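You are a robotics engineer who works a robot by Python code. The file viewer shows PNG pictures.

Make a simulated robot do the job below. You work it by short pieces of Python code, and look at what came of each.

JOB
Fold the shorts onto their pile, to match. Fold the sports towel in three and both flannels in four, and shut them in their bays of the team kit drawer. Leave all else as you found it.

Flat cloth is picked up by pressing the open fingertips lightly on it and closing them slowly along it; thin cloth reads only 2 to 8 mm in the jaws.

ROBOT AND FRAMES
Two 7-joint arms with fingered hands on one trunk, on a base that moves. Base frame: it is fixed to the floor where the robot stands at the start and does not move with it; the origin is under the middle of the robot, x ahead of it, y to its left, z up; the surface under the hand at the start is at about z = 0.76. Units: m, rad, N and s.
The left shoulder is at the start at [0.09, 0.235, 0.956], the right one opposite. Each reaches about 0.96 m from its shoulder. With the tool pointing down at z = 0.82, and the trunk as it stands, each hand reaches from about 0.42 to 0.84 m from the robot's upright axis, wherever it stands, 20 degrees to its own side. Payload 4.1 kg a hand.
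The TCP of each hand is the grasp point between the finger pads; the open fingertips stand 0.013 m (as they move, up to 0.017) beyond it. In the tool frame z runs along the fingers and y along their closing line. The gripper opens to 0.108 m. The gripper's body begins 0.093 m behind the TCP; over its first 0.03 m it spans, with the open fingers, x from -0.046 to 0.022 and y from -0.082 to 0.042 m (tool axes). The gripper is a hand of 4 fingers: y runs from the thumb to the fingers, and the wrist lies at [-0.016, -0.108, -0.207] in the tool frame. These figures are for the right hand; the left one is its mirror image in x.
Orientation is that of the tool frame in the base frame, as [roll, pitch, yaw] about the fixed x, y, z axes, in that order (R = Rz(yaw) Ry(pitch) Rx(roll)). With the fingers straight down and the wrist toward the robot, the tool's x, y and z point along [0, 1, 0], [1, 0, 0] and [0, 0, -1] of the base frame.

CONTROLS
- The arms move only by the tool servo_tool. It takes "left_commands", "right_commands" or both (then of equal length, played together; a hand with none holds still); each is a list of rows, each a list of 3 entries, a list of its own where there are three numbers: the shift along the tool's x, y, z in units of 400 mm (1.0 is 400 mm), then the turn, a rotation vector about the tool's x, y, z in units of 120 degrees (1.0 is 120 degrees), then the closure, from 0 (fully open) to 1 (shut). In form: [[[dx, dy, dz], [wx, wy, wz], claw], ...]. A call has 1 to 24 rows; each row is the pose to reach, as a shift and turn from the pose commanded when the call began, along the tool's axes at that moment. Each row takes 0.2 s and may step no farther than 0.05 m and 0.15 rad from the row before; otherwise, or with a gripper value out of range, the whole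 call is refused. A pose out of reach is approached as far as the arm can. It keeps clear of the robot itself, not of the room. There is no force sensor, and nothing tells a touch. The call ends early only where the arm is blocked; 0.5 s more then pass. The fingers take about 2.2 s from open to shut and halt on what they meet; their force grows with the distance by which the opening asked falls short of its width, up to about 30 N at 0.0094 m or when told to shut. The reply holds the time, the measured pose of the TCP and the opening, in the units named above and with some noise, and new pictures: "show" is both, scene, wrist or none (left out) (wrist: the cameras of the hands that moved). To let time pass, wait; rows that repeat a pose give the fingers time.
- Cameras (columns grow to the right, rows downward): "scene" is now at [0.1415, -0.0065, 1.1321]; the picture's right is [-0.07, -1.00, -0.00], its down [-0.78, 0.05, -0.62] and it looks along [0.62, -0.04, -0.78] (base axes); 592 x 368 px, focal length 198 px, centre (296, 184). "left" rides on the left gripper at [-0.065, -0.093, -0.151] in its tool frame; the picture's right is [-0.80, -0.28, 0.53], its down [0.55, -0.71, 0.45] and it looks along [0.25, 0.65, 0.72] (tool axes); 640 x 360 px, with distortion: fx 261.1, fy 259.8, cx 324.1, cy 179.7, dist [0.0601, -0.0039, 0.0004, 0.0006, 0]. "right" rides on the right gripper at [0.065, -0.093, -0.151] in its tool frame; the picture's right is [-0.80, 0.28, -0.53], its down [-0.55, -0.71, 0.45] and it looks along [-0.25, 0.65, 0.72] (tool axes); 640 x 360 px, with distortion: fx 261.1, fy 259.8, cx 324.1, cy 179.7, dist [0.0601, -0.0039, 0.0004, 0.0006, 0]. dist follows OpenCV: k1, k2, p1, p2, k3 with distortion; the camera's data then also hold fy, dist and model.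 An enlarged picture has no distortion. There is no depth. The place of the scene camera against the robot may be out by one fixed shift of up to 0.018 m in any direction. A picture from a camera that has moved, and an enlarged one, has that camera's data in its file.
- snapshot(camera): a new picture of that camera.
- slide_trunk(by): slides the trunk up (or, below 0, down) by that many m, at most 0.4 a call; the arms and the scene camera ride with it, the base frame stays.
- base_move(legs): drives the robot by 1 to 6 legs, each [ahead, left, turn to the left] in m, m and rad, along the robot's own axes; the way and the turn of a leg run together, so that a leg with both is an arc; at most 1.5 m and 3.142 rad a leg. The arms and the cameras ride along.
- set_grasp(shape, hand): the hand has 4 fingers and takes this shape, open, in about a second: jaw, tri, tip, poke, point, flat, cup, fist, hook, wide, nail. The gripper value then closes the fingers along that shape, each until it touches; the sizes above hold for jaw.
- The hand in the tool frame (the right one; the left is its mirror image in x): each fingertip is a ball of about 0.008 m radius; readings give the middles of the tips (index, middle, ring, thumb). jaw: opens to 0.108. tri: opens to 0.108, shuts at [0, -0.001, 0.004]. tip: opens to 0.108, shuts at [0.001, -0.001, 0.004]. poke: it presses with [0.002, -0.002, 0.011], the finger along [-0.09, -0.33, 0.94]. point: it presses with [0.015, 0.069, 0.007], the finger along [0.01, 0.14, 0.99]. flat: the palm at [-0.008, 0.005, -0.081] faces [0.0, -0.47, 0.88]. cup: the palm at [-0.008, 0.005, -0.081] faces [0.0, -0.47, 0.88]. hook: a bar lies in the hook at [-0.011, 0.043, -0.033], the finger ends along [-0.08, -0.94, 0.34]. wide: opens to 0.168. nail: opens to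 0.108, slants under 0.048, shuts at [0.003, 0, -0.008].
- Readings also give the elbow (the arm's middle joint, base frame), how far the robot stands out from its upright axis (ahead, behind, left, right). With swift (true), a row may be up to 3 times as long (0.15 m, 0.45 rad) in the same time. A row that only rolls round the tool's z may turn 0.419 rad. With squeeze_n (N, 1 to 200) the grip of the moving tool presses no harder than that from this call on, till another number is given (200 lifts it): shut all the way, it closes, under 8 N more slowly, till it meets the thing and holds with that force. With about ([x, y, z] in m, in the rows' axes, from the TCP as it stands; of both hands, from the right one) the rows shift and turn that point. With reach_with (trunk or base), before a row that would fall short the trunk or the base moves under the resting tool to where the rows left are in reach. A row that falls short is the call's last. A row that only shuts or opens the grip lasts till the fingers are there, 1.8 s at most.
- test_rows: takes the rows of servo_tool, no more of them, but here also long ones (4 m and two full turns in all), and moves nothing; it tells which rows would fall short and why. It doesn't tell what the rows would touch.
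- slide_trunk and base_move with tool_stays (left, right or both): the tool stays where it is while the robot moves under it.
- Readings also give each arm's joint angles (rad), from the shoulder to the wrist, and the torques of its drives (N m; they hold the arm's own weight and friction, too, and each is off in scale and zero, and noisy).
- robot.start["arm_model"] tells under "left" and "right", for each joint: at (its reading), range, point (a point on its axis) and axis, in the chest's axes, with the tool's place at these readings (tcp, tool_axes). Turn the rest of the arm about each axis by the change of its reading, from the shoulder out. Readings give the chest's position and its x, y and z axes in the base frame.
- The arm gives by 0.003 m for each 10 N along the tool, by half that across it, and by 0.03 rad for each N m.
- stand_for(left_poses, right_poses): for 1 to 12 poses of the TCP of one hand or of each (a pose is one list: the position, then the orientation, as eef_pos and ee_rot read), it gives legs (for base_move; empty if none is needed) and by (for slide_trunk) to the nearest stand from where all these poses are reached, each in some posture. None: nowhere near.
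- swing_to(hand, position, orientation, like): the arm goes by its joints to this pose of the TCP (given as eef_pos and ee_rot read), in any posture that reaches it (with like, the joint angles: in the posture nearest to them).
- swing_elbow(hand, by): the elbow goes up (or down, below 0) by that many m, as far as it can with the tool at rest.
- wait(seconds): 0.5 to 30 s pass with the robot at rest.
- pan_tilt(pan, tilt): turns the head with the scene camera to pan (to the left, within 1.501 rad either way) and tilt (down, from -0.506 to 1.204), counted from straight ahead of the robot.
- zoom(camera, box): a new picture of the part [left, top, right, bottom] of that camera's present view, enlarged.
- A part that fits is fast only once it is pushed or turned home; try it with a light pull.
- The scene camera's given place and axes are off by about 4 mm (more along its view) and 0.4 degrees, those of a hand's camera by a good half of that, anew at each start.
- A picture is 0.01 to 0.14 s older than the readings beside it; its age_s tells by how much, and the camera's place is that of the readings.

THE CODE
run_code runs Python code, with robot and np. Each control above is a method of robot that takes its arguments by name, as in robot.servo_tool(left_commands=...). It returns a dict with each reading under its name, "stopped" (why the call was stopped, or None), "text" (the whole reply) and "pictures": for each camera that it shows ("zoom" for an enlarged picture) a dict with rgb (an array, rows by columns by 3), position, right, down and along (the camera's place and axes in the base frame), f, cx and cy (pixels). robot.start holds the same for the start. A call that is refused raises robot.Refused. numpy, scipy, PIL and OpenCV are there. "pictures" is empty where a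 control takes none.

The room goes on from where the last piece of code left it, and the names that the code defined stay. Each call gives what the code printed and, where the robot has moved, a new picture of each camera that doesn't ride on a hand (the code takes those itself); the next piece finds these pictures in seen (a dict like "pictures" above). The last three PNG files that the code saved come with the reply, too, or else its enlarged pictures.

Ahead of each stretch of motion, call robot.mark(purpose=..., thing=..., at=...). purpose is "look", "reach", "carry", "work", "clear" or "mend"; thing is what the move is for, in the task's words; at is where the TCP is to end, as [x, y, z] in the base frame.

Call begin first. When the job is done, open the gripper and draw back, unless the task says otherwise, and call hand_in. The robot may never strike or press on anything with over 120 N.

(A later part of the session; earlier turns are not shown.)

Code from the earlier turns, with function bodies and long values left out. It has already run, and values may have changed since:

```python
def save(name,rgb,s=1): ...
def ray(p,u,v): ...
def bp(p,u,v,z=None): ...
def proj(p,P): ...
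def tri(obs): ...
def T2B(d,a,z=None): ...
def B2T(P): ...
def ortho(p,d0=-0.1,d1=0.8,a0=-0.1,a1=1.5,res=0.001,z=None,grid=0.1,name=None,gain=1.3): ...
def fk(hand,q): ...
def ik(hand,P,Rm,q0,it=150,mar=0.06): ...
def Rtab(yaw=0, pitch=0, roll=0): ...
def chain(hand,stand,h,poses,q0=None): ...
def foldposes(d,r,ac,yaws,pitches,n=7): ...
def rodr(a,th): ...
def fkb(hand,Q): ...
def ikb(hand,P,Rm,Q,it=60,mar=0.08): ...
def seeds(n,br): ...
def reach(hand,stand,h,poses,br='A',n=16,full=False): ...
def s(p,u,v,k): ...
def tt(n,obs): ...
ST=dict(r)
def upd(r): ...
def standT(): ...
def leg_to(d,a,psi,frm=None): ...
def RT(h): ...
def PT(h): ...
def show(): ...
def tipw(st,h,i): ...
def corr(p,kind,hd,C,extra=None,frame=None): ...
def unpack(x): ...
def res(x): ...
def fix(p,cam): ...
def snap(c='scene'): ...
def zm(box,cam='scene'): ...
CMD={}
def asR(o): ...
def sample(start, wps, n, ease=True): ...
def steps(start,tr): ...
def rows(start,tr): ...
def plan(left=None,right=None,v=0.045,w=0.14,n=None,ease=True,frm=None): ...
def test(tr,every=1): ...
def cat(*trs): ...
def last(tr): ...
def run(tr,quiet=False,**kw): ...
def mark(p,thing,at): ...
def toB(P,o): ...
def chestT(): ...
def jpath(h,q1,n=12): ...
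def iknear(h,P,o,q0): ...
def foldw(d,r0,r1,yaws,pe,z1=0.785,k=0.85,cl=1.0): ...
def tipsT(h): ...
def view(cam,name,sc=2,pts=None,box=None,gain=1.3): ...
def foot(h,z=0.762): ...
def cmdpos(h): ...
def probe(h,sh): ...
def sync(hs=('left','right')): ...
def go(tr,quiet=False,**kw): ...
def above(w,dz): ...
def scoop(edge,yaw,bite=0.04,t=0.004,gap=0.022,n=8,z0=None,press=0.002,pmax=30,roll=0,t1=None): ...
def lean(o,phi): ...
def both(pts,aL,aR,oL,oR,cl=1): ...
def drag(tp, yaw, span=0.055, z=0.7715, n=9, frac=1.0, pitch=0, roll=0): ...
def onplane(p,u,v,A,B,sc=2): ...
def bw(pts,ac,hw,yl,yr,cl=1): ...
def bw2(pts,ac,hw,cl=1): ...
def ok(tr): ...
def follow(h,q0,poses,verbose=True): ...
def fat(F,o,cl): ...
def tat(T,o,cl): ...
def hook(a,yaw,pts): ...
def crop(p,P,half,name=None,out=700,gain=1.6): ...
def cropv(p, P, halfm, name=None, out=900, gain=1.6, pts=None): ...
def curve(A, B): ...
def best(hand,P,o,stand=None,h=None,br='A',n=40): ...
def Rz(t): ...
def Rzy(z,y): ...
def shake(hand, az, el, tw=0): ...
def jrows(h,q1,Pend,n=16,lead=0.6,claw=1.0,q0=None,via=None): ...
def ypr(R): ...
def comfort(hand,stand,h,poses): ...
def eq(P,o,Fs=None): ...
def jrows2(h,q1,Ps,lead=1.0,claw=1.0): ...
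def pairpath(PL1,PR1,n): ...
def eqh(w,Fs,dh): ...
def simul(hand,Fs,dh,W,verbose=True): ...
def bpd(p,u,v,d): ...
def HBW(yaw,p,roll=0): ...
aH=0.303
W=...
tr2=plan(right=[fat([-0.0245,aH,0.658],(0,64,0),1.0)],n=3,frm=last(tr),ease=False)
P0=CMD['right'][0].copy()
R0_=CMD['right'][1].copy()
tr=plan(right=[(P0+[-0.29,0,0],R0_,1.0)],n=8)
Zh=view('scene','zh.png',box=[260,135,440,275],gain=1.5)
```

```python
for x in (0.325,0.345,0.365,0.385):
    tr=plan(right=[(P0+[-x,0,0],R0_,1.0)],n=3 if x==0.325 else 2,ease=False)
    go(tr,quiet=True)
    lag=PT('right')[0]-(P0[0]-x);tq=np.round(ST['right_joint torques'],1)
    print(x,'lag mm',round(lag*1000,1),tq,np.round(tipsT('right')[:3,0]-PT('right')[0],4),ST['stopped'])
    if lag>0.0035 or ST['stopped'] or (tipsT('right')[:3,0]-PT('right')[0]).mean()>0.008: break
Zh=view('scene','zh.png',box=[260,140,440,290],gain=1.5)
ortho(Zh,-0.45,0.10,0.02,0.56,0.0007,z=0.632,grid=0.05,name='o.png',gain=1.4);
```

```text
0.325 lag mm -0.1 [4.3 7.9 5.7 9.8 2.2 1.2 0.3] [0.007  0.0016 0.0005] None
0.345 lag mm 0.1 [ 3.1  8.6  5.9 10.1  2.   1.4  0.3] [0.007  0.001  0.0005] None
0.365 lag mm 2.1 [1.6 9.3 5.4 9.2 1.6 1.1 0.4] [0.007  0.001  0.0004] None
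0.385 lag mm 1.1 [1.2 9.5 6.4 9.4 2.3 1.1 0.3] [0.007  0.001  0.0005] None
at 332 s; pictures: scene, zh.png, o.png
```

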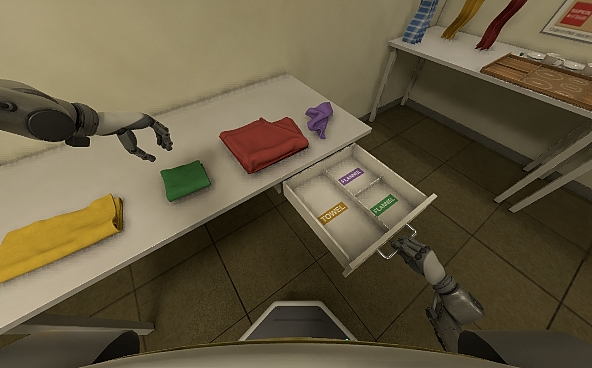

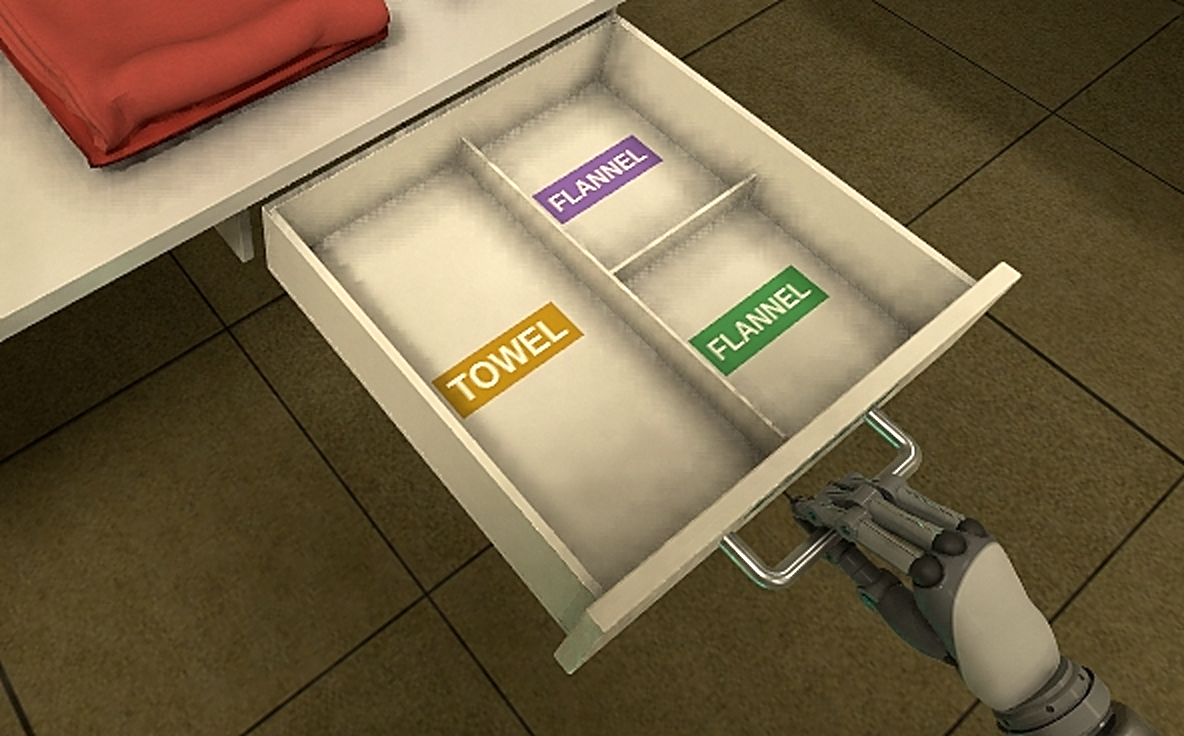

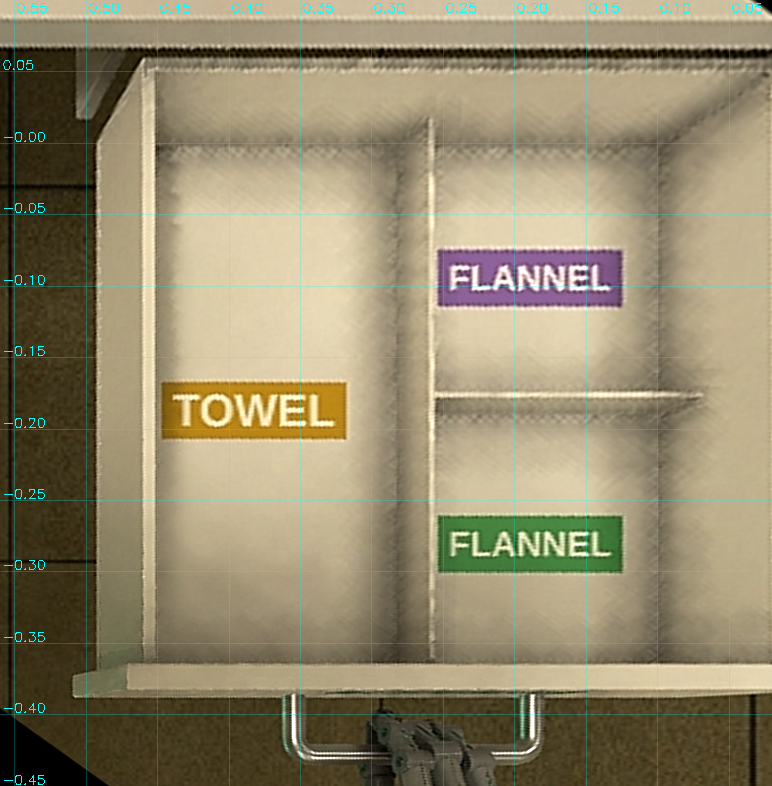

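```python
ZD=Zh
df=tipsT('right')[0][0]
mark('clear','team kit drawer handle',[-0.48,0.33,0.78])
W=[fat([df-0.002,aH,0.672],(0,64,0),0.72)+(0.35,),fat([df-0.008,aH,0.70],(0,64,0),0.5)+(0.7,),fat([df-0.05,aH+0.005,0.725],(0,62,0),0.45)+(1.0,)]
tr=plan(right=W,n=7,ease=False)
go(tr,quiet=True)
mark('reach','green flannel',[0.12,0.795,0.785])
tr=plan(right=[([-0.45,0.35,0.80],(0,48,0),0.45),([-0.28,0.45,0.90],(0,30,0),0.45),([-0.02,0.72,0.89],(-4,20,0),0.45),([0.115,0.795,0.83],(-6,16,0),0.45)],left=[([0.13,0.95,0.97],(-60,8,0),0.7),([0.14,1.10,0.95],(-55,12,0),0.6)])
print(len(tr['right']))
go(tr)
print(B2T(np.array(ST['right_elbow'])),B2T(np.array(ST['left_elbow'])))
Rp=view('right','rz.png',gain=1.5)
Zq=view('scene','zg.png',box=[120,130,260,230],gain=1.5)
```

```text
24
24 of 24 right hand would fall short: row 9, 10, 11, 12, 13, 14, 15, 16, 17, 18, 19, 20, 21, 22, 23, 24 (row 9: joint 4 at its end (1 is at the shoulder); short by 0.007 m and 0.017 rad; another posture of the arm reaches the last pose; with reach_with the robot looks for a place from which the rows are in reach)
left fingertips at the last pose, as now bent (base frame): [[0.874, 0.652, 0.95], [0.893, 0.657, 0.951], [0.91, 0.662, 0.954], [0.874, 0.701, 0.942]]
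right fingertips at the last pose, as now bent (base frame): [[0.782, 0.394, 0.837], [0.771, 0.378, 0.836], [0.762, 0.364, 0.84], [0.709, 0.417, 0.817]]
Traceback (most recent call last):
  File "code155", line 10, in <module>
    go(tr)
    ~~^^^^
  File "code25", line 7, in go
    print(len(idx),'of',n,r['text']);raise RuntimeError('not run')
                                     ^^^^^^^^^^^^^^^^^^^^^^^^^^^^^
RuntimeError: not run
at 335 s; pictures: scene
```

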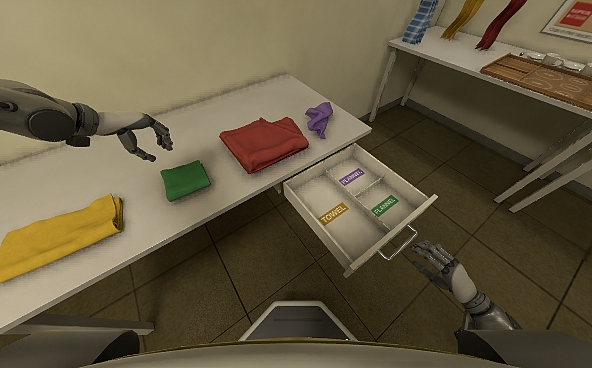

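```python
tr=plan(right=[([-0.44,0.30,0.79],(0,50,0),0.45),([-0.24,0.34,0.85],(0,32,0),0.45),([-0.06,0.56,0.88],(-3,22,0),0.45),([0.05,0.75,0.865],(-5,18,0),0.45),([0.115,0.795,0.83],(-6,16,0),0.45)],left=[([0.15,0.95,0.97],(-55,8,0),0.7),([0.16,1.10,0.95],(-45,12,0),0.6)])
print(len(tr['right']))
go(tr)
print(B2T(np.array(ST['right_elbow'])),B2T(np.array(ST['left_elbow'])))
Rp=view('right','rz.png',gain=1.5)
Zq=view('scene','zg.png',box=[120,130,260,230],gain=1.5)
```

```text
26
26 rows; err mm {'left': ([-0.5, 0.0, -0.8], 0.2), 'right': ([0.0, -0.1, -1.3], 0.3)}
t 341.8 stand [ -0.532   0.801 -35.501] chest z 1.1508
left [0.1595 1.1    0.9492] [-45.  12.  -0.] w 0.0422 q [ 1.19  2.28 -1.68  2.01  2.53 -0.34 -0.85] tq [ 1.4  7.3  9.1 -2.3 -0.3  0.8 -0.1]
right [0.115  0.7949 0.8287] [-6. 16. -0.] w 0.0595 q [ 1.43 -0.16 -1.65  1.35  0.38 -1.18  1.7 ] tq [21.1  2.4  8.8  2.6 -1.6 -0.1  0.2]
[-0.2284839  0.5110259  1.0627   ] [-0.22358387  1.27570379  1.3122    ]
at 342 s; pictures: scene, rz.png, zg.png
```

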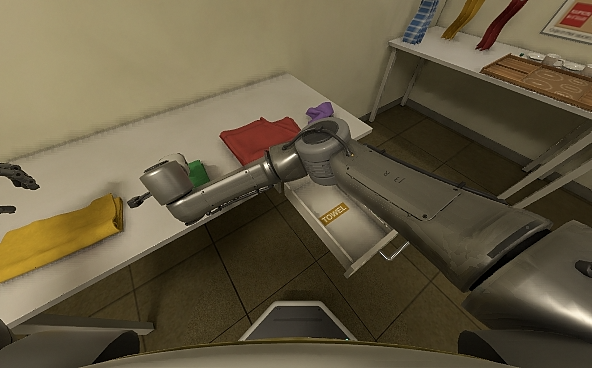

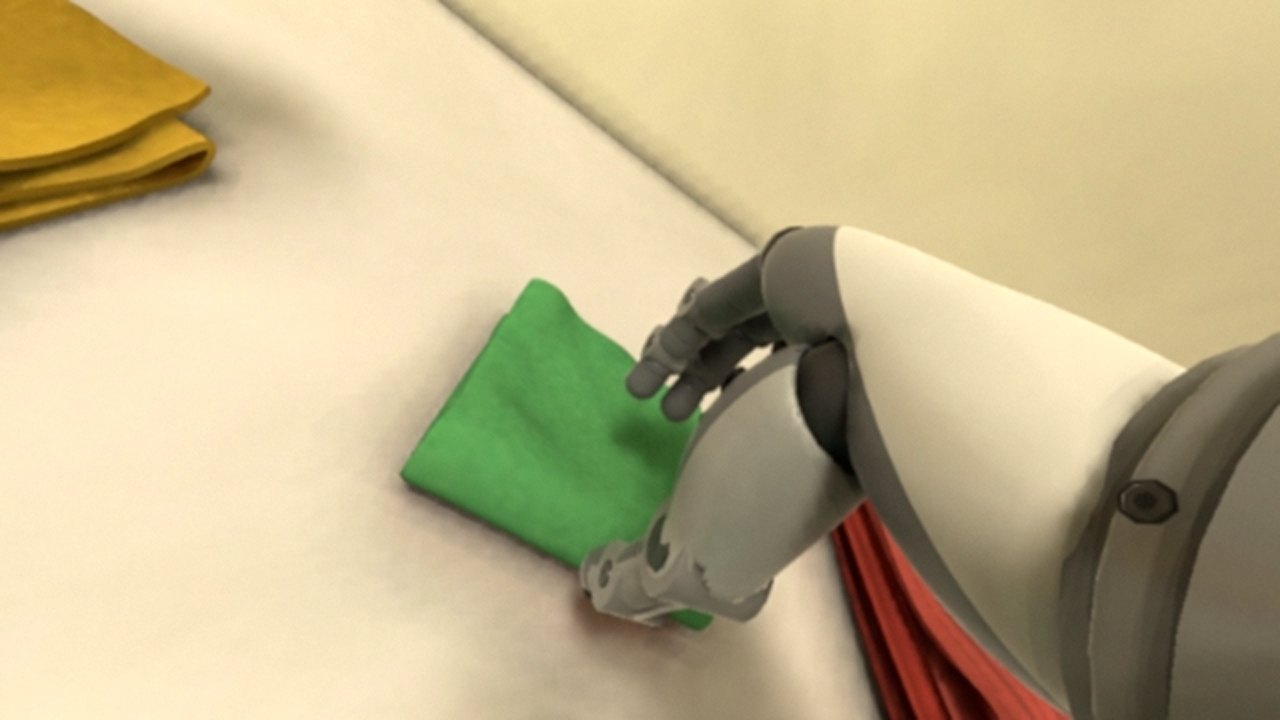

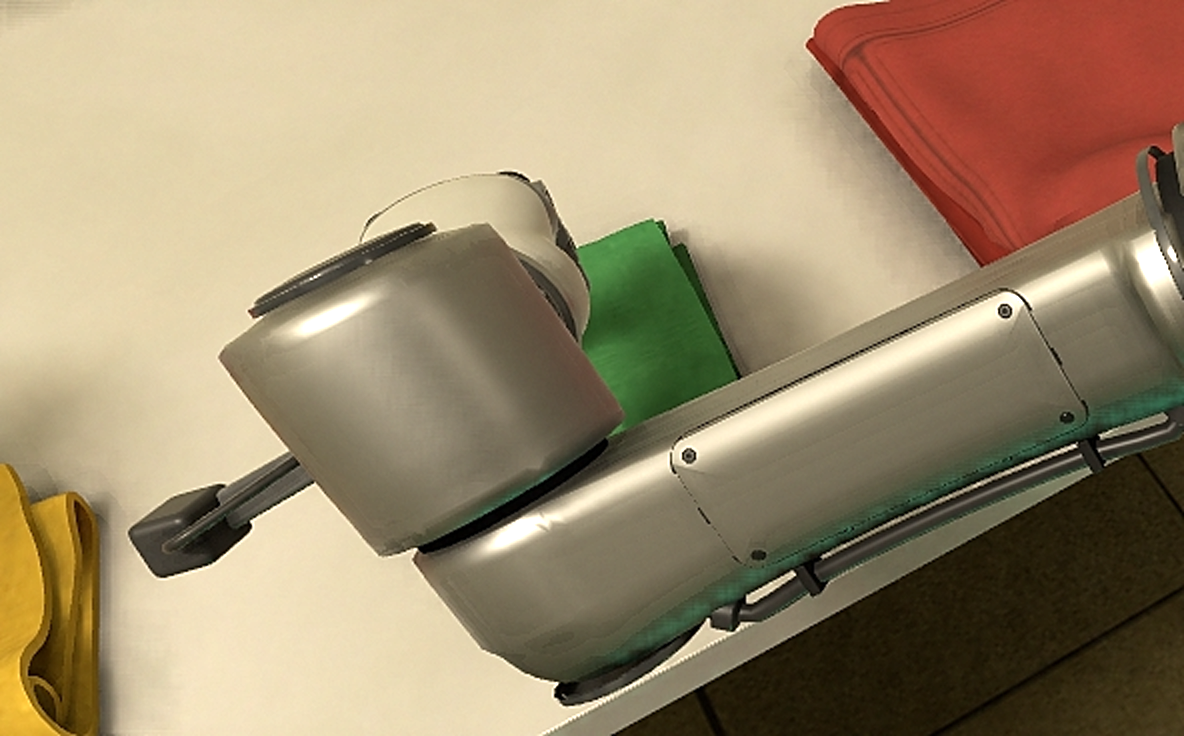

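```python
print([np.round(B2T(bp(*s(Rp,*x,2),z=0.772))[:2],4).tolist() for x in [(401,474),(500,528),(575,566),(706,630)]])
def tf(edge,yaw,t,f,pmax=38):
    # thumb centre t=(along,z), finger centre f=(along,z), measured from the edge point along the hand's heading
    u=np.array([np.cos(np.radians(yaw)),np.sin(np.radians(yaw))]);dx,dz=f[0]-t[0],f[1]-t[1]
    p=min(pmax,np.degrees(np.arctan2(dz,dx)));cl=float(np.clip(1-(np.hypot(dx,dz)-0.016)/0.108,0,1))
    xy=np.array(edge)+u*t[0];return tat([xy[0],xy[1],t[1]],(yaw,p,0),cl)
eG=[0.110,0.797]
W=[tf(eG,-6,(-0.020,0.785),(0.034,0.802))+(0.3,),tf(eG,-6,(-0.014,0.7705),(0.032,0.787))+(0.55,),tf(eG,-6,(0.002,0.7703),(0.028,0.787))+(1.0,)]
tr=plan(right=W,n=9)
go(tr,squeeze_n=12)
print(tipsT('right'))
Rp=view('right','rz.png',box=[160,130,420,330],gain=1.5)
```

```text
[[0.1153, 0.8619], [0.1105, 0.8207], [0.1079, 0.7865], [0.1046, 0.7186]]
9 rows; err mm {'right': ([-0.5, -0.5, -0.2], 0.2)}
t 344.1 stand [ -0.532   0.801 -35.501] chest z 1.1511
left [0.1596 1.1    0.9491] [-45.  12.  -0.] w 0.0422 q [ 1.2   2.28 -1.69  2.01  2.53 -0.34 -0.85] tq [ 1.6  7.9  9.6 -2.4 -0.2  0.9 -0.1]
right [0.1228 0.7951 0.781 ] [-6. 33. -0.] w 0.0171 q [ 1.29 -0.22 -1.85  1.2  -0.07 -1.16  1.99] tq [18.9 -1.8  7.6  2.1 -1.  -0.3  0.2]
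[[0.13553743 0.8017687  0.78523332]
 [0.13483073 0.78314209 0.78524014]
 [0.12953052 0.76610467 0.78743425]
 [0.11346303 0.79729045 0.77431012]]
at 344 s; pictures: scene, rz.png
```

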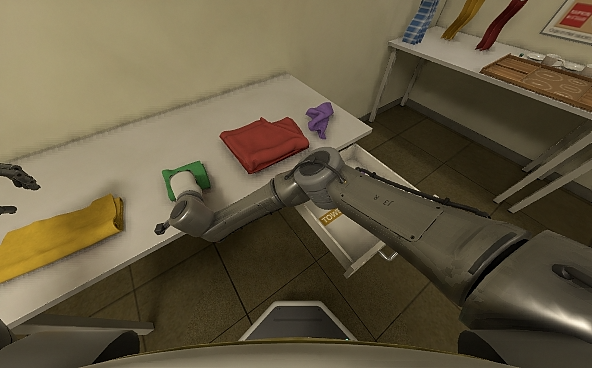

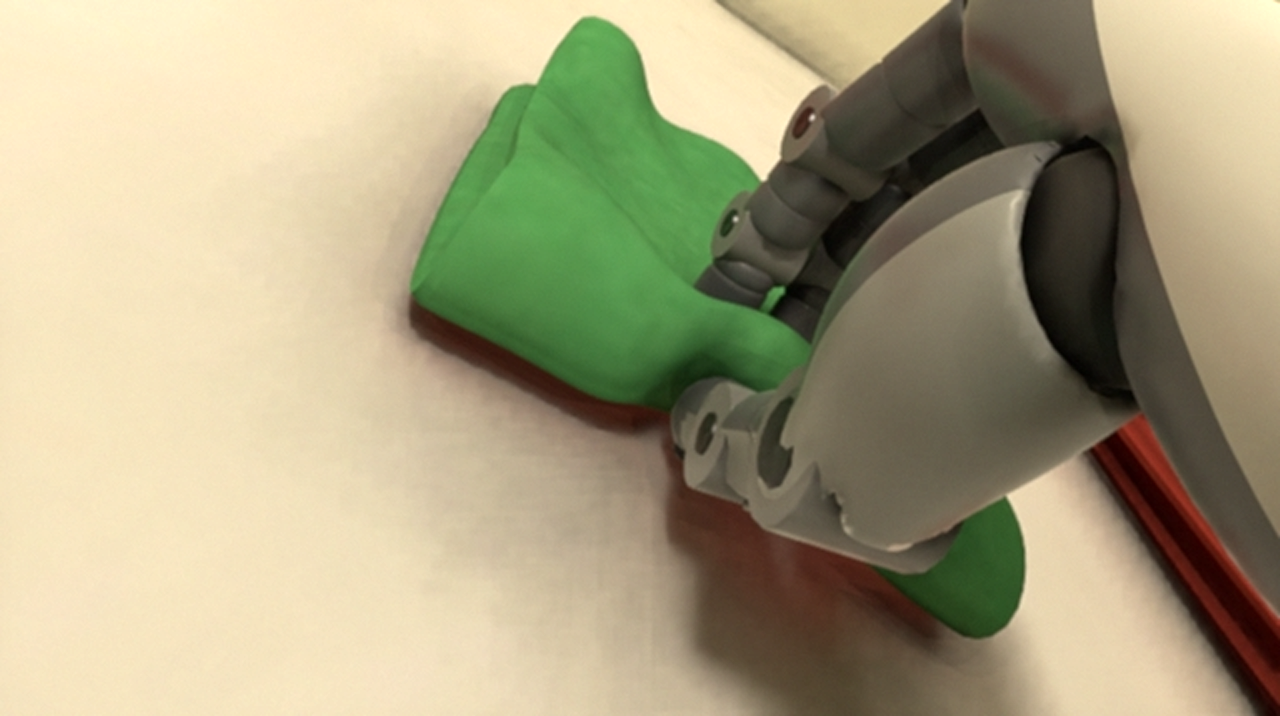

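```python
P1=CMD['right'][0].copy()
tr=plan(right=[(P1+[0.001,0,-0.001],(-6,33,0),1.0)],n=2,ease=False);tr['right']+=[tr['right'][-1]]*2
go(tr,quiet=True);print(ST['right_gripper_width'])
mark('carry','green flannel',[-0.28,0.24,0.67])
tr=plan(right=[([0.13,0.795,0.83],(-6,28,0),1.0),([0.125,0.785,0.93],(-10,20,0),1.0)],n=7)
go(tr)
Rp=view('right','rz.png',gain=1.5)
Zq=view('scene','zg.png',box=[120,100,260,220],gain=1.5)
Lz=view('left','lz.png',gain=1.4)
```

```text
0.0137
7 rows; err mm {'right': ([-0.5, 1.0, 0.1], 0.3)}
t 347.5 stand [ -0.532   0.801 -35.501] chest z 1.154
left [0.1595 1.1    0.9489] [-45.  12.  -0.] w 0.0422 q [ 1.21  2.27 -1.71  2.01  2.53 -0.33 -0.86] tq [ 2.1  8.1  8.9 -2.2 -0.3  0.7 -0.1]
right [0.1245 0.786  0.9301] [-10.  20.   0.] w 0.0095 q [ 1.71 -0.09 -1.67  1.48  0.55 -1.23  1.87] tq [22.3  7.5  9.  -0.7 -1.4 -0.3  0.2]
at 350 s; pictures: scene, rz.png, zg.png, lz.png
```

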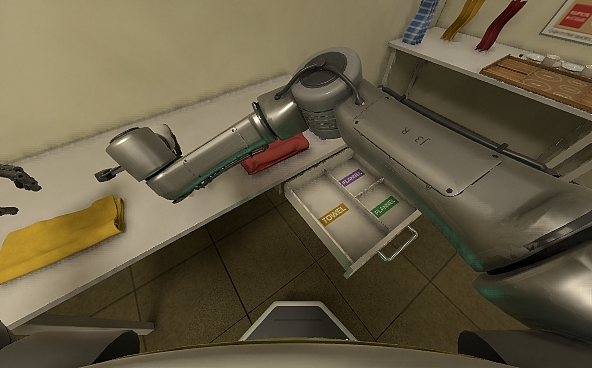

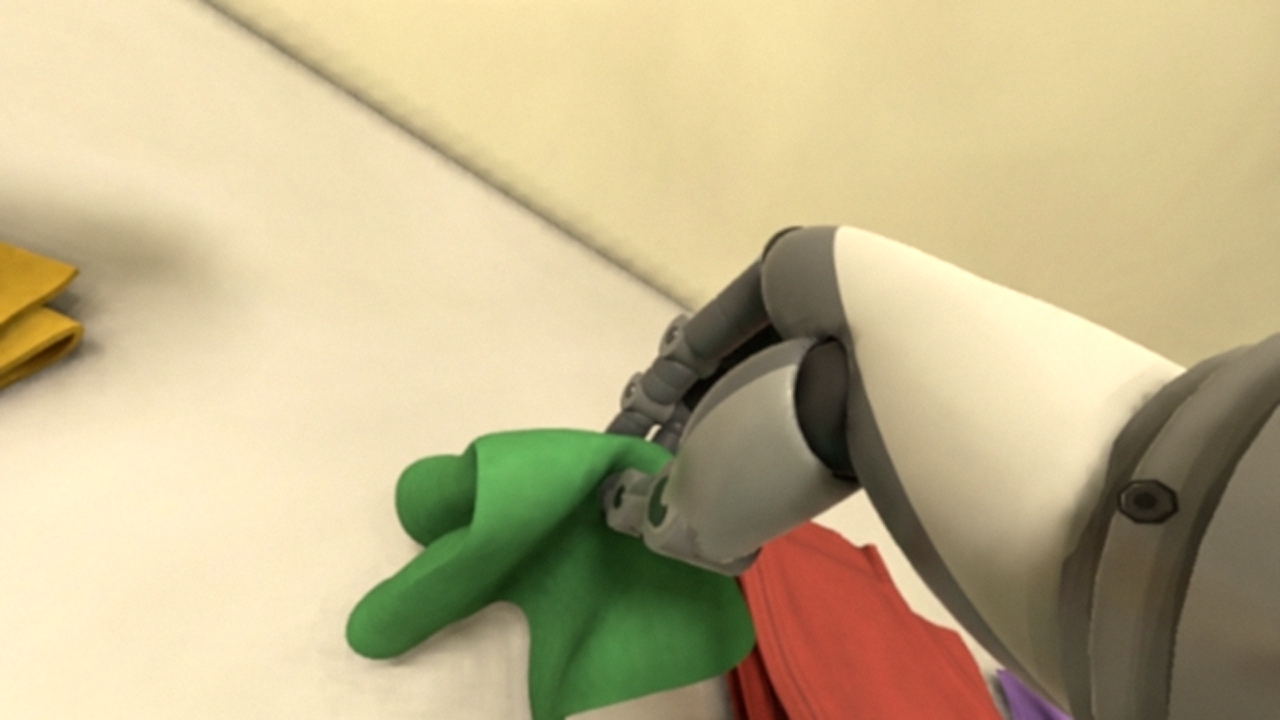

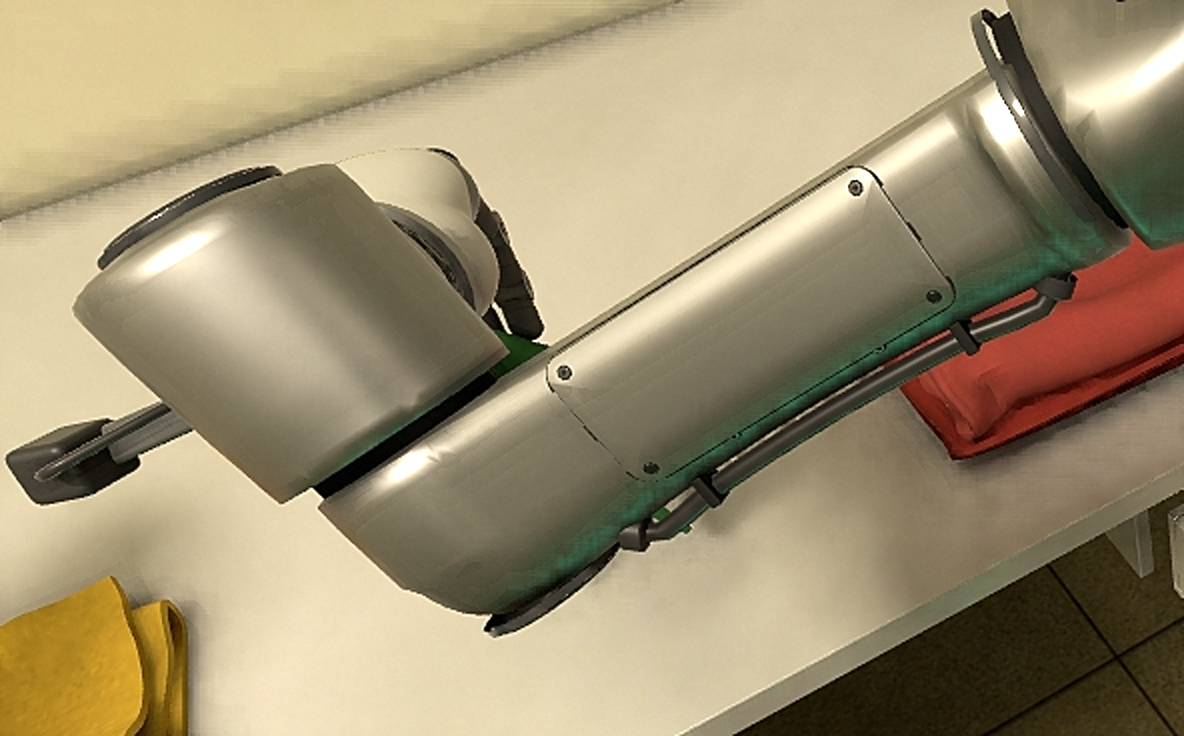

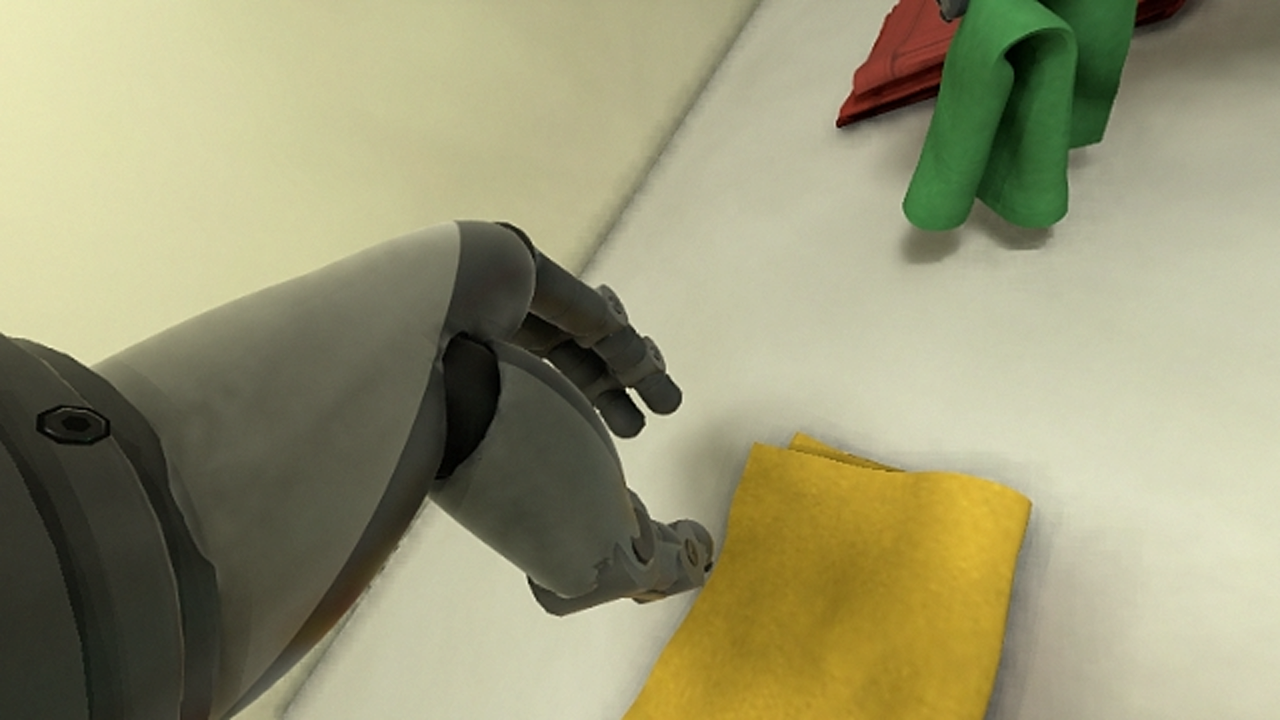

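```python
tr=plan(right=[([-0.04,0.68,0.935],(-8,15,0),1.0),([-0.18,0.42,0.91],(-3,0,0),1.0),([-0.265,0.22,0.865],(0,-20,0),1.0),([-0.275,0.19,0.815],(0,-28,0),1.0)],v=0.04)
print(len(tr['right']))
go(tr)
print(B2T(np.array(ST['right_elbow'])))
Rp=view('right','rz.png',gain=1.5)
Zq=view('scene','zg.png',box=[300,120,460,260],gain=1.5)
```

```text
24
24 rows; err mm {'right': ([0.6, 2.4, -0.9], 0.2)}
t 355.0 stand [ -0.532   0.801 -35.501] chest z 1.1548
left [0.1585 1.0991 0.9502] [-45.  12.  -0.] w 0.0422 q [ 1.22  2.27 -1.72  2.    2.54 -0.34 -0.87] tq [ 2.9  6.4  9.1 -2.8 -0.2  0.7  0.1]
right [-0.2744  0.1924  0.8141] [ -0. -28.   0.] w 0.0003 q [ 1.66  1.21 -2.15  1.95  1.54 -0.68  0.39] tq [21.6  4.1  7.5 -0.3 -0.8  0.2  0.1]
[-0.54178301  0.18400799  1.2674    ]
at 356 s; pictures: scene, rz.png, zg.png
```

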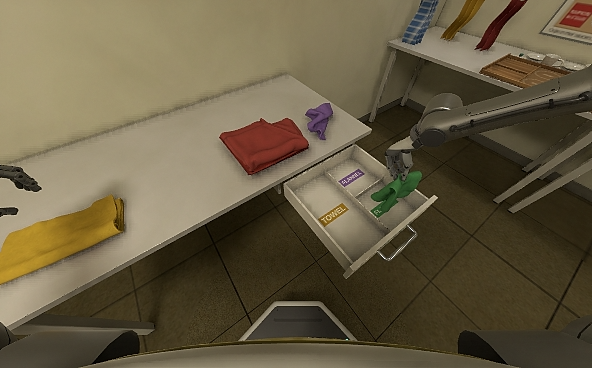

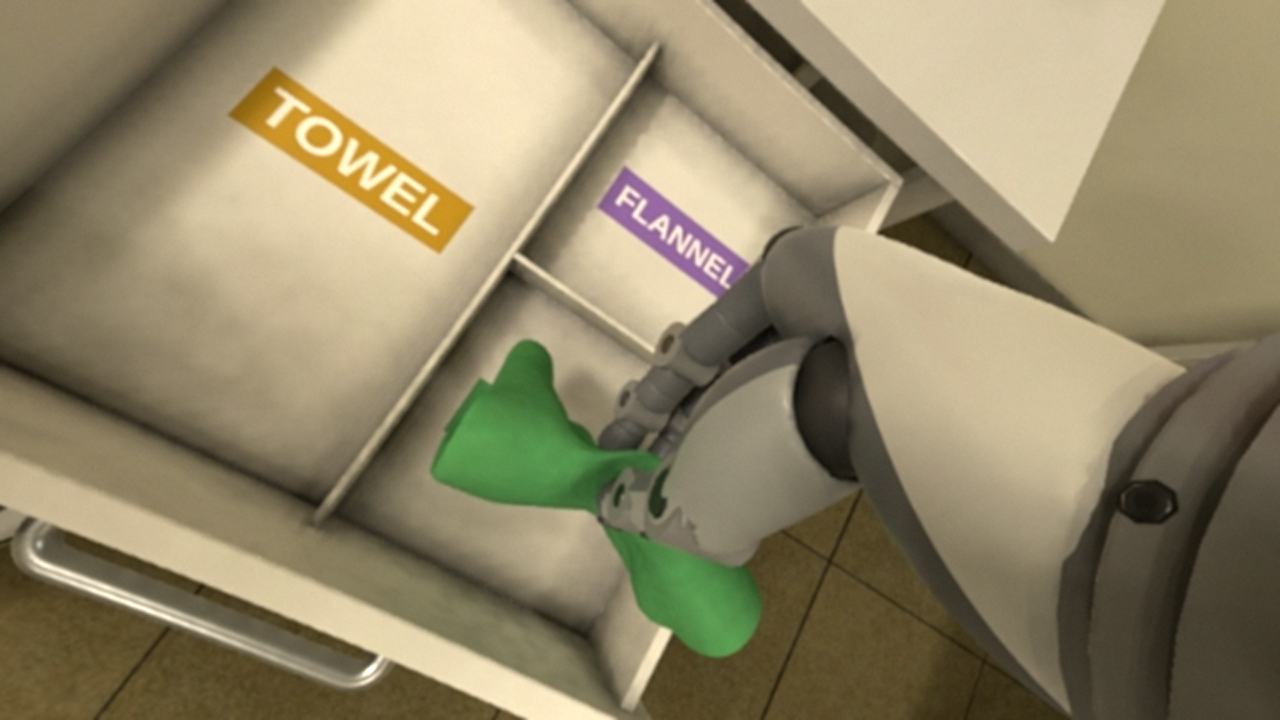

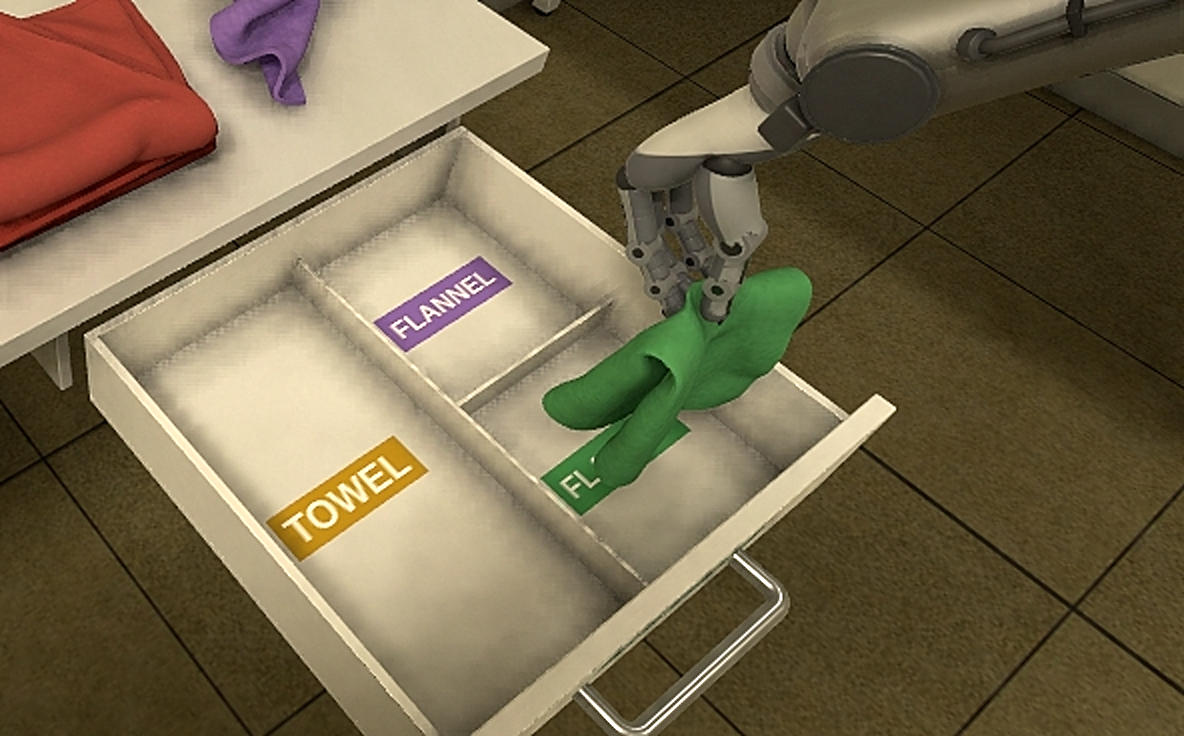

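```python
tt('T junction',[s(Rp,514,255,2),s(Zq,455,405,2)])
tt('divider back',[s(Rp,657,44,2),s(Zq,298,259,2)])
tt('towel label',[s(Rp,473,209,2),s(Zq,394,436,2)]);tt('towel label2',[s(Rp,441,254,2),s(Zq,429,470,2)])
tt('purple label',[s(Rp,598,208,2),s(Zq,408,351,2)])
tt('back right top',[s(Rp,901,180,2),s(Zq,463,128,2)])
tt('front right top',[s(Rp,630,708,2),s(Zq,846,417,2)])
tt('finger tube',[s(Rp,528,343,2),s(Zq,548,405,2)])
tt('thumb tube',[s(Rp,470,400,2),s(Zq,612,480,2)])
tt('spine left',[s(Rp,434,474,2),s(Zq,668,365,2)])
tt('spine right',[s(Rp,735,640,2),s(Zq,797,275,2)])
for x in [(0,358),(320,505),(590,636),(666,90),(818,215),(0,212)]: print(np.round(B2T(bp(*s(Rp,*x,2),z=0.632)),3))
```

```text
T junction [-0.1921  0.2782  0.6628] [[np.float64(0.7), np.float64(-1.2)], [np.float64(0.8), np.float64(0.8)]]
divider back [-0.0085  0.2801  0.6624] [[np.float64(1.4), np.float64(-1.4)], [np.float64(0.4), np.float64(1.4)]]
towel label [-0.174   0.3175  0.6314] [[np.float64(0.5), np.float64(-0.9)], [np.float64(0.6), np.float64(0.7)]]
towel label2 [-0.2115  0.3165  0.6311] [[np.float64(0.4), np.float64(-0.6)], [np.float64(0.4), np.float64(0.4)]]
purple label [-0.1206  0.2519  0.6336] [[np.float64(0.5), np.float64(-0.6)], [np.float64(0.4), np.float64(0.6)]]
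back right top [-0.0031  0.093   0.7103] [[np.float64(0.4), np.float64(-0.2)], [np.float64(-0.0), np.float64(0.3)]]
front right top [-0.3745  0.0946  0.7116] [[np.float64(-0.1), np.float64(-0.6)], [np.float64(0.4), np.float64(-0.1)]]
finger tube [-0.2399  0.2428  0.6929] [[np.float64(-0.1), np.float64(0.3)], [np.float64(-0.2), np.float64(-0.1)]]
thumb tube [-0.2944  0.2482  0.6801] [[np.float64(-4.1), np.float64(10.6)], [np.float64(-8.1), np.float64(-5.0)]]
spine left [-0.3018  0.2519  0.8172] [[np.float64(1.8), np.float64(-8.6)], [np.float64(4.4), np.float64(1.4)]]
spine right [-0.3038  0.1414  0.83  ] [[np.float64(-0.9), np.float64(-2.6)], [np.float64(1.4), np.float64(-0.2)]]
[-0.374  0.44   0.632]
[-0.375  0.285  0.632]
[-0.374  0.098  0.632]
[-0.011  0.259  0.632]
[-0.007  0.101  0.632]
[-0.316  0.481  0.632]
at 356 s; pictures: none, as the robot has not moved
```

```python
aG=0.189
W=[([-0.325,aG,0.795],(0,-28,0),1.0,0.22),([-0.343,aG,0.770],(0,-30,0),1.0,0.36),([-0.30,aG,0.764],(0,-30,0),1.0,0.52),([-0.26,aG,0.745],(0,-28,0),1.0,0.68),([-0.228,aG,0.712],(0,-24,0),1.0,0.85),([-0.216,aG,0.683],(0,-18,0),1.0,1.0)]
tr=plan(right=W,n=15)
go(tr)
Rp=view('right','rz.png',gain=1.5)
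Zq=view('scene','zg.png',box=[330,150,440,240],gain=1.5)
```

```text
15 rows; err mm {'right': ([1.6, 0.6, 0.3], 0.2)}
t 359.9 stand [ -0.532   0.801 -35.501] chest z 1.155
left [0.159  1.0991 0.95  ] [-45.  12.  -0.] w 0.0422 q [ 1.23  2.27 -1.72  2.    2.54 -0.34 -0.87] tq [ 1.1  6.7  9.4 -2.5 -0.1  0.7 -0.2]
right [-0.2144  0.1896  0.6833] [  0. -18.   0.] w 0.0001 q [ 1.31  1.03 -2.02  1.69  1.19 -0.43  0.58] tq [24.2  8.7  7.4  0.4 -0.6  0.4  0.1]
at 360 s; pictures: scene, rz.png, zg.png
```

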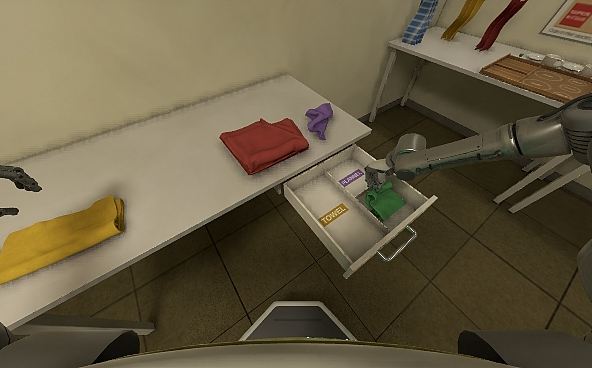

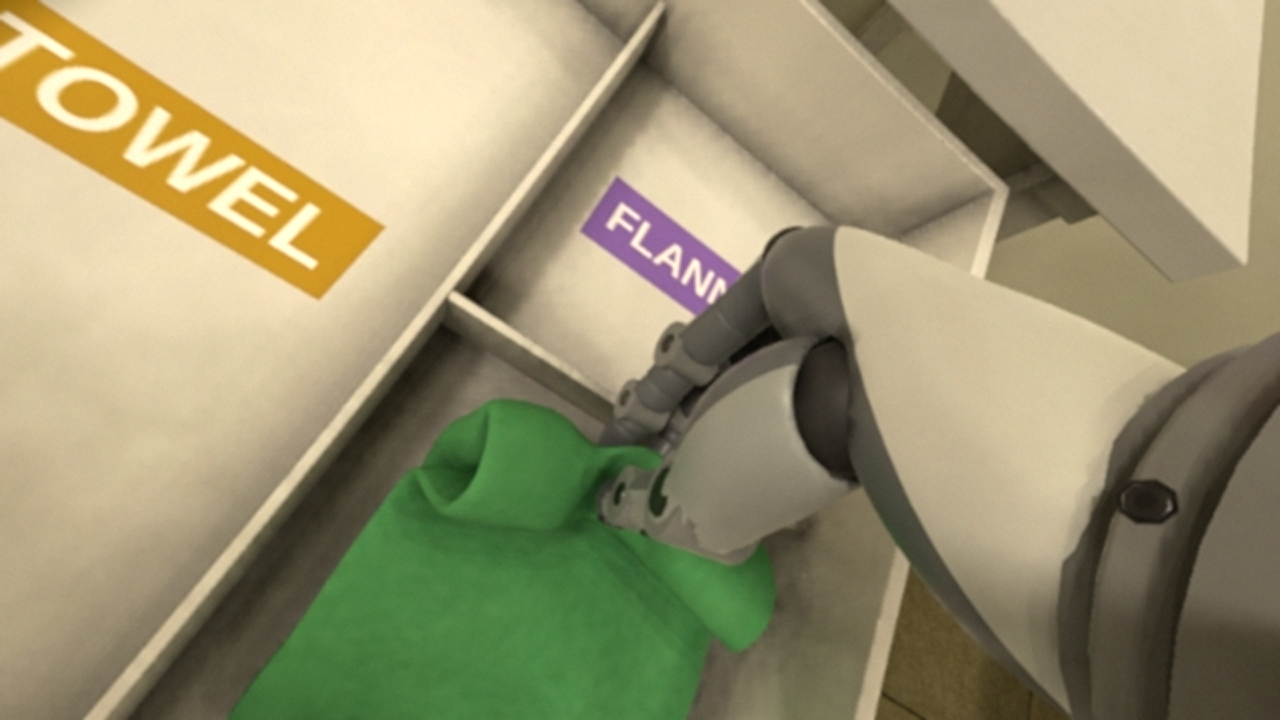

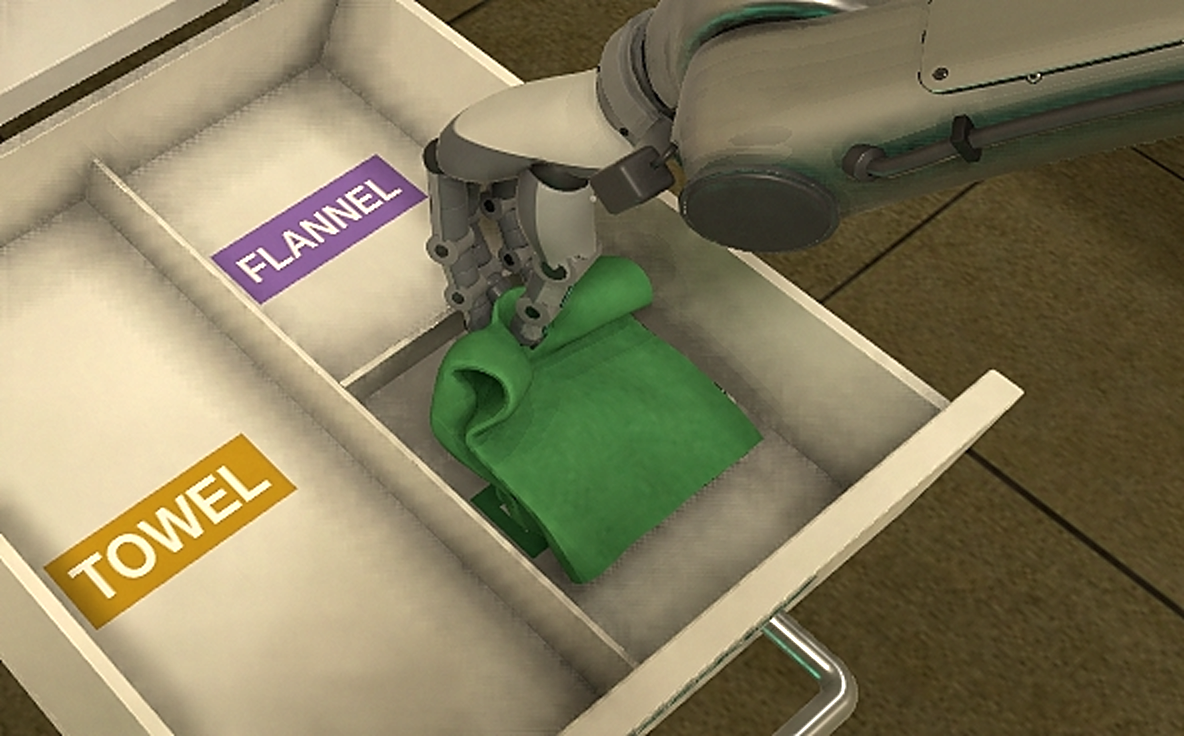

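```python
Zq=view('scene','zg.png',box=[355,178,415,225],gain=2.2)
Rp=view('right','rz.png',box=[90,170,400,360],gain=2.0)
for x in [(572,583),(764,437)]: pass
```

```text
at 360 s; pictures: zg.png, rz.png
```

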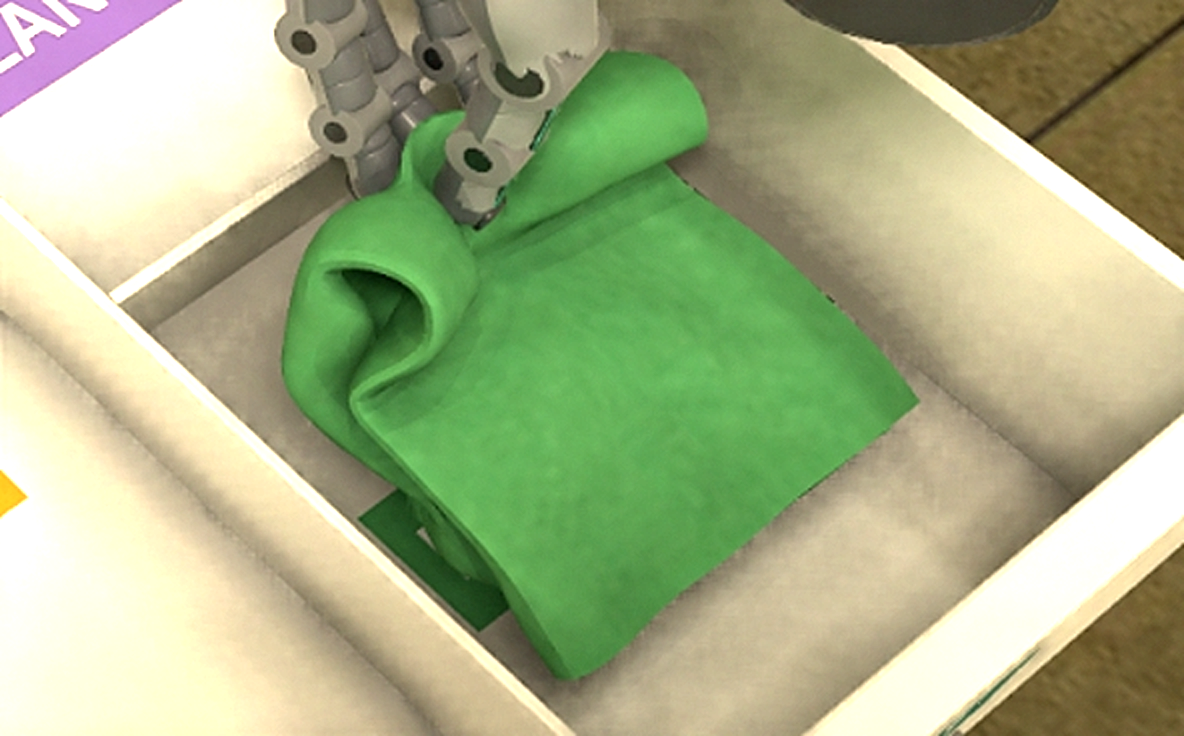

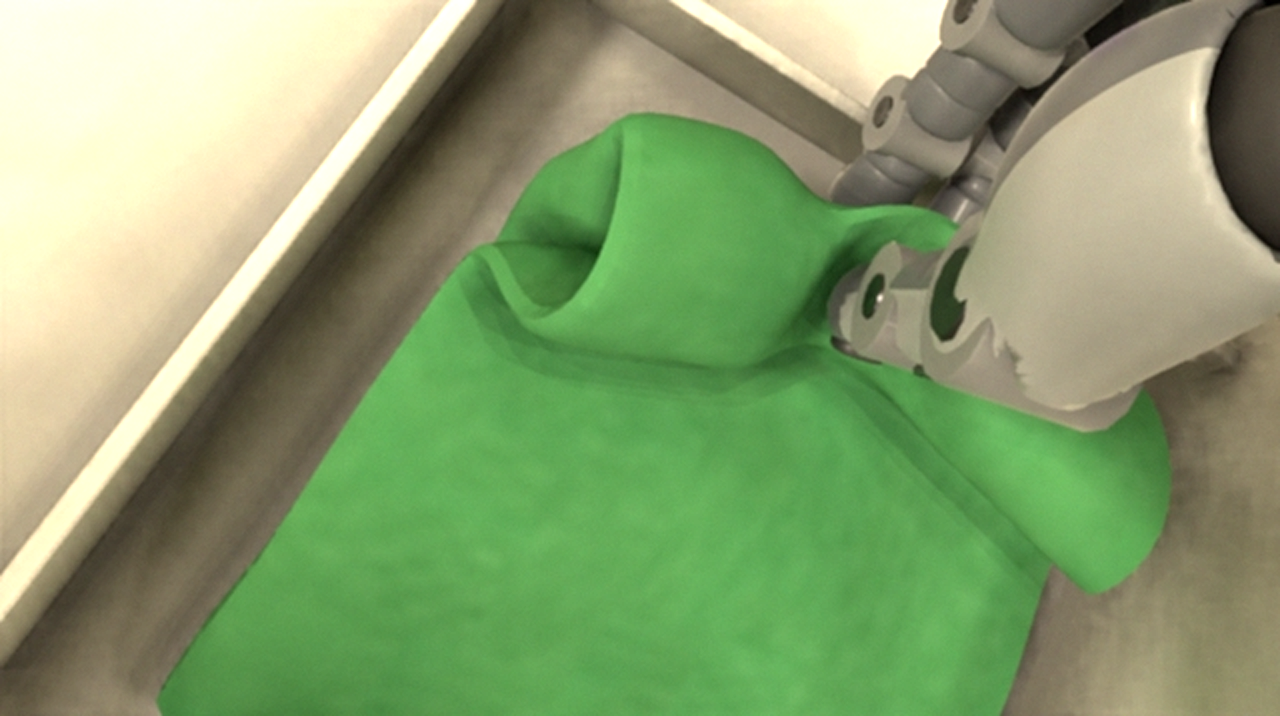

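```python
tr=plan(right=[([-0.228,aG,0.679],(0,-16,0),1.0)],n=2)
tr2=plan(right=[tat([-0.236,aG,0.679],(0,-2,0),0.72)],n=4,frm=last(tr),ease=False)
go(cat(tr,tr2))
print(tipsT('right'))
Zq=view('scene','zg.png',box=[350,172,420,225],gain=2.0)
Rp=view('right','rz.png',gain=1.7)
```

```text
6 rows; err mm {'right': ([-0.6, 0.6, 3.2], 0.1)}
t 361.6 stand [ -0.532   0.801 -35.501] chest z 1.1563
left [0.1585 1.099  0.9504] [-45.  12.  -0.] w 0.0422 q [ 1.23  2.27 -1.72  2.    2.54 -0.34 -0.87] tq [ 1.2  6.7  9.1 -1.9 -0.3  0.8  0. ]
right [-0.2134  0.1896  0.6844] [-0. -2. -0.] w 0.0312 q [ 0.97  1.16 -1.7   1.73  0.65 -0.3   0.82] tq [19.2 10.7  7.6  1.6 -0.7  0.4  0.2]
[[-0.18961285  0.19744554  0.6800676 ]
 [-0.19205203  0.17834864  0.67976994]
 [-0.19014729  0.1625496   0.68342127]
 [-0.23776532  0.18861562  0.68264299]]
at 362 s; pictures: scene, zg.png, rz.png
```

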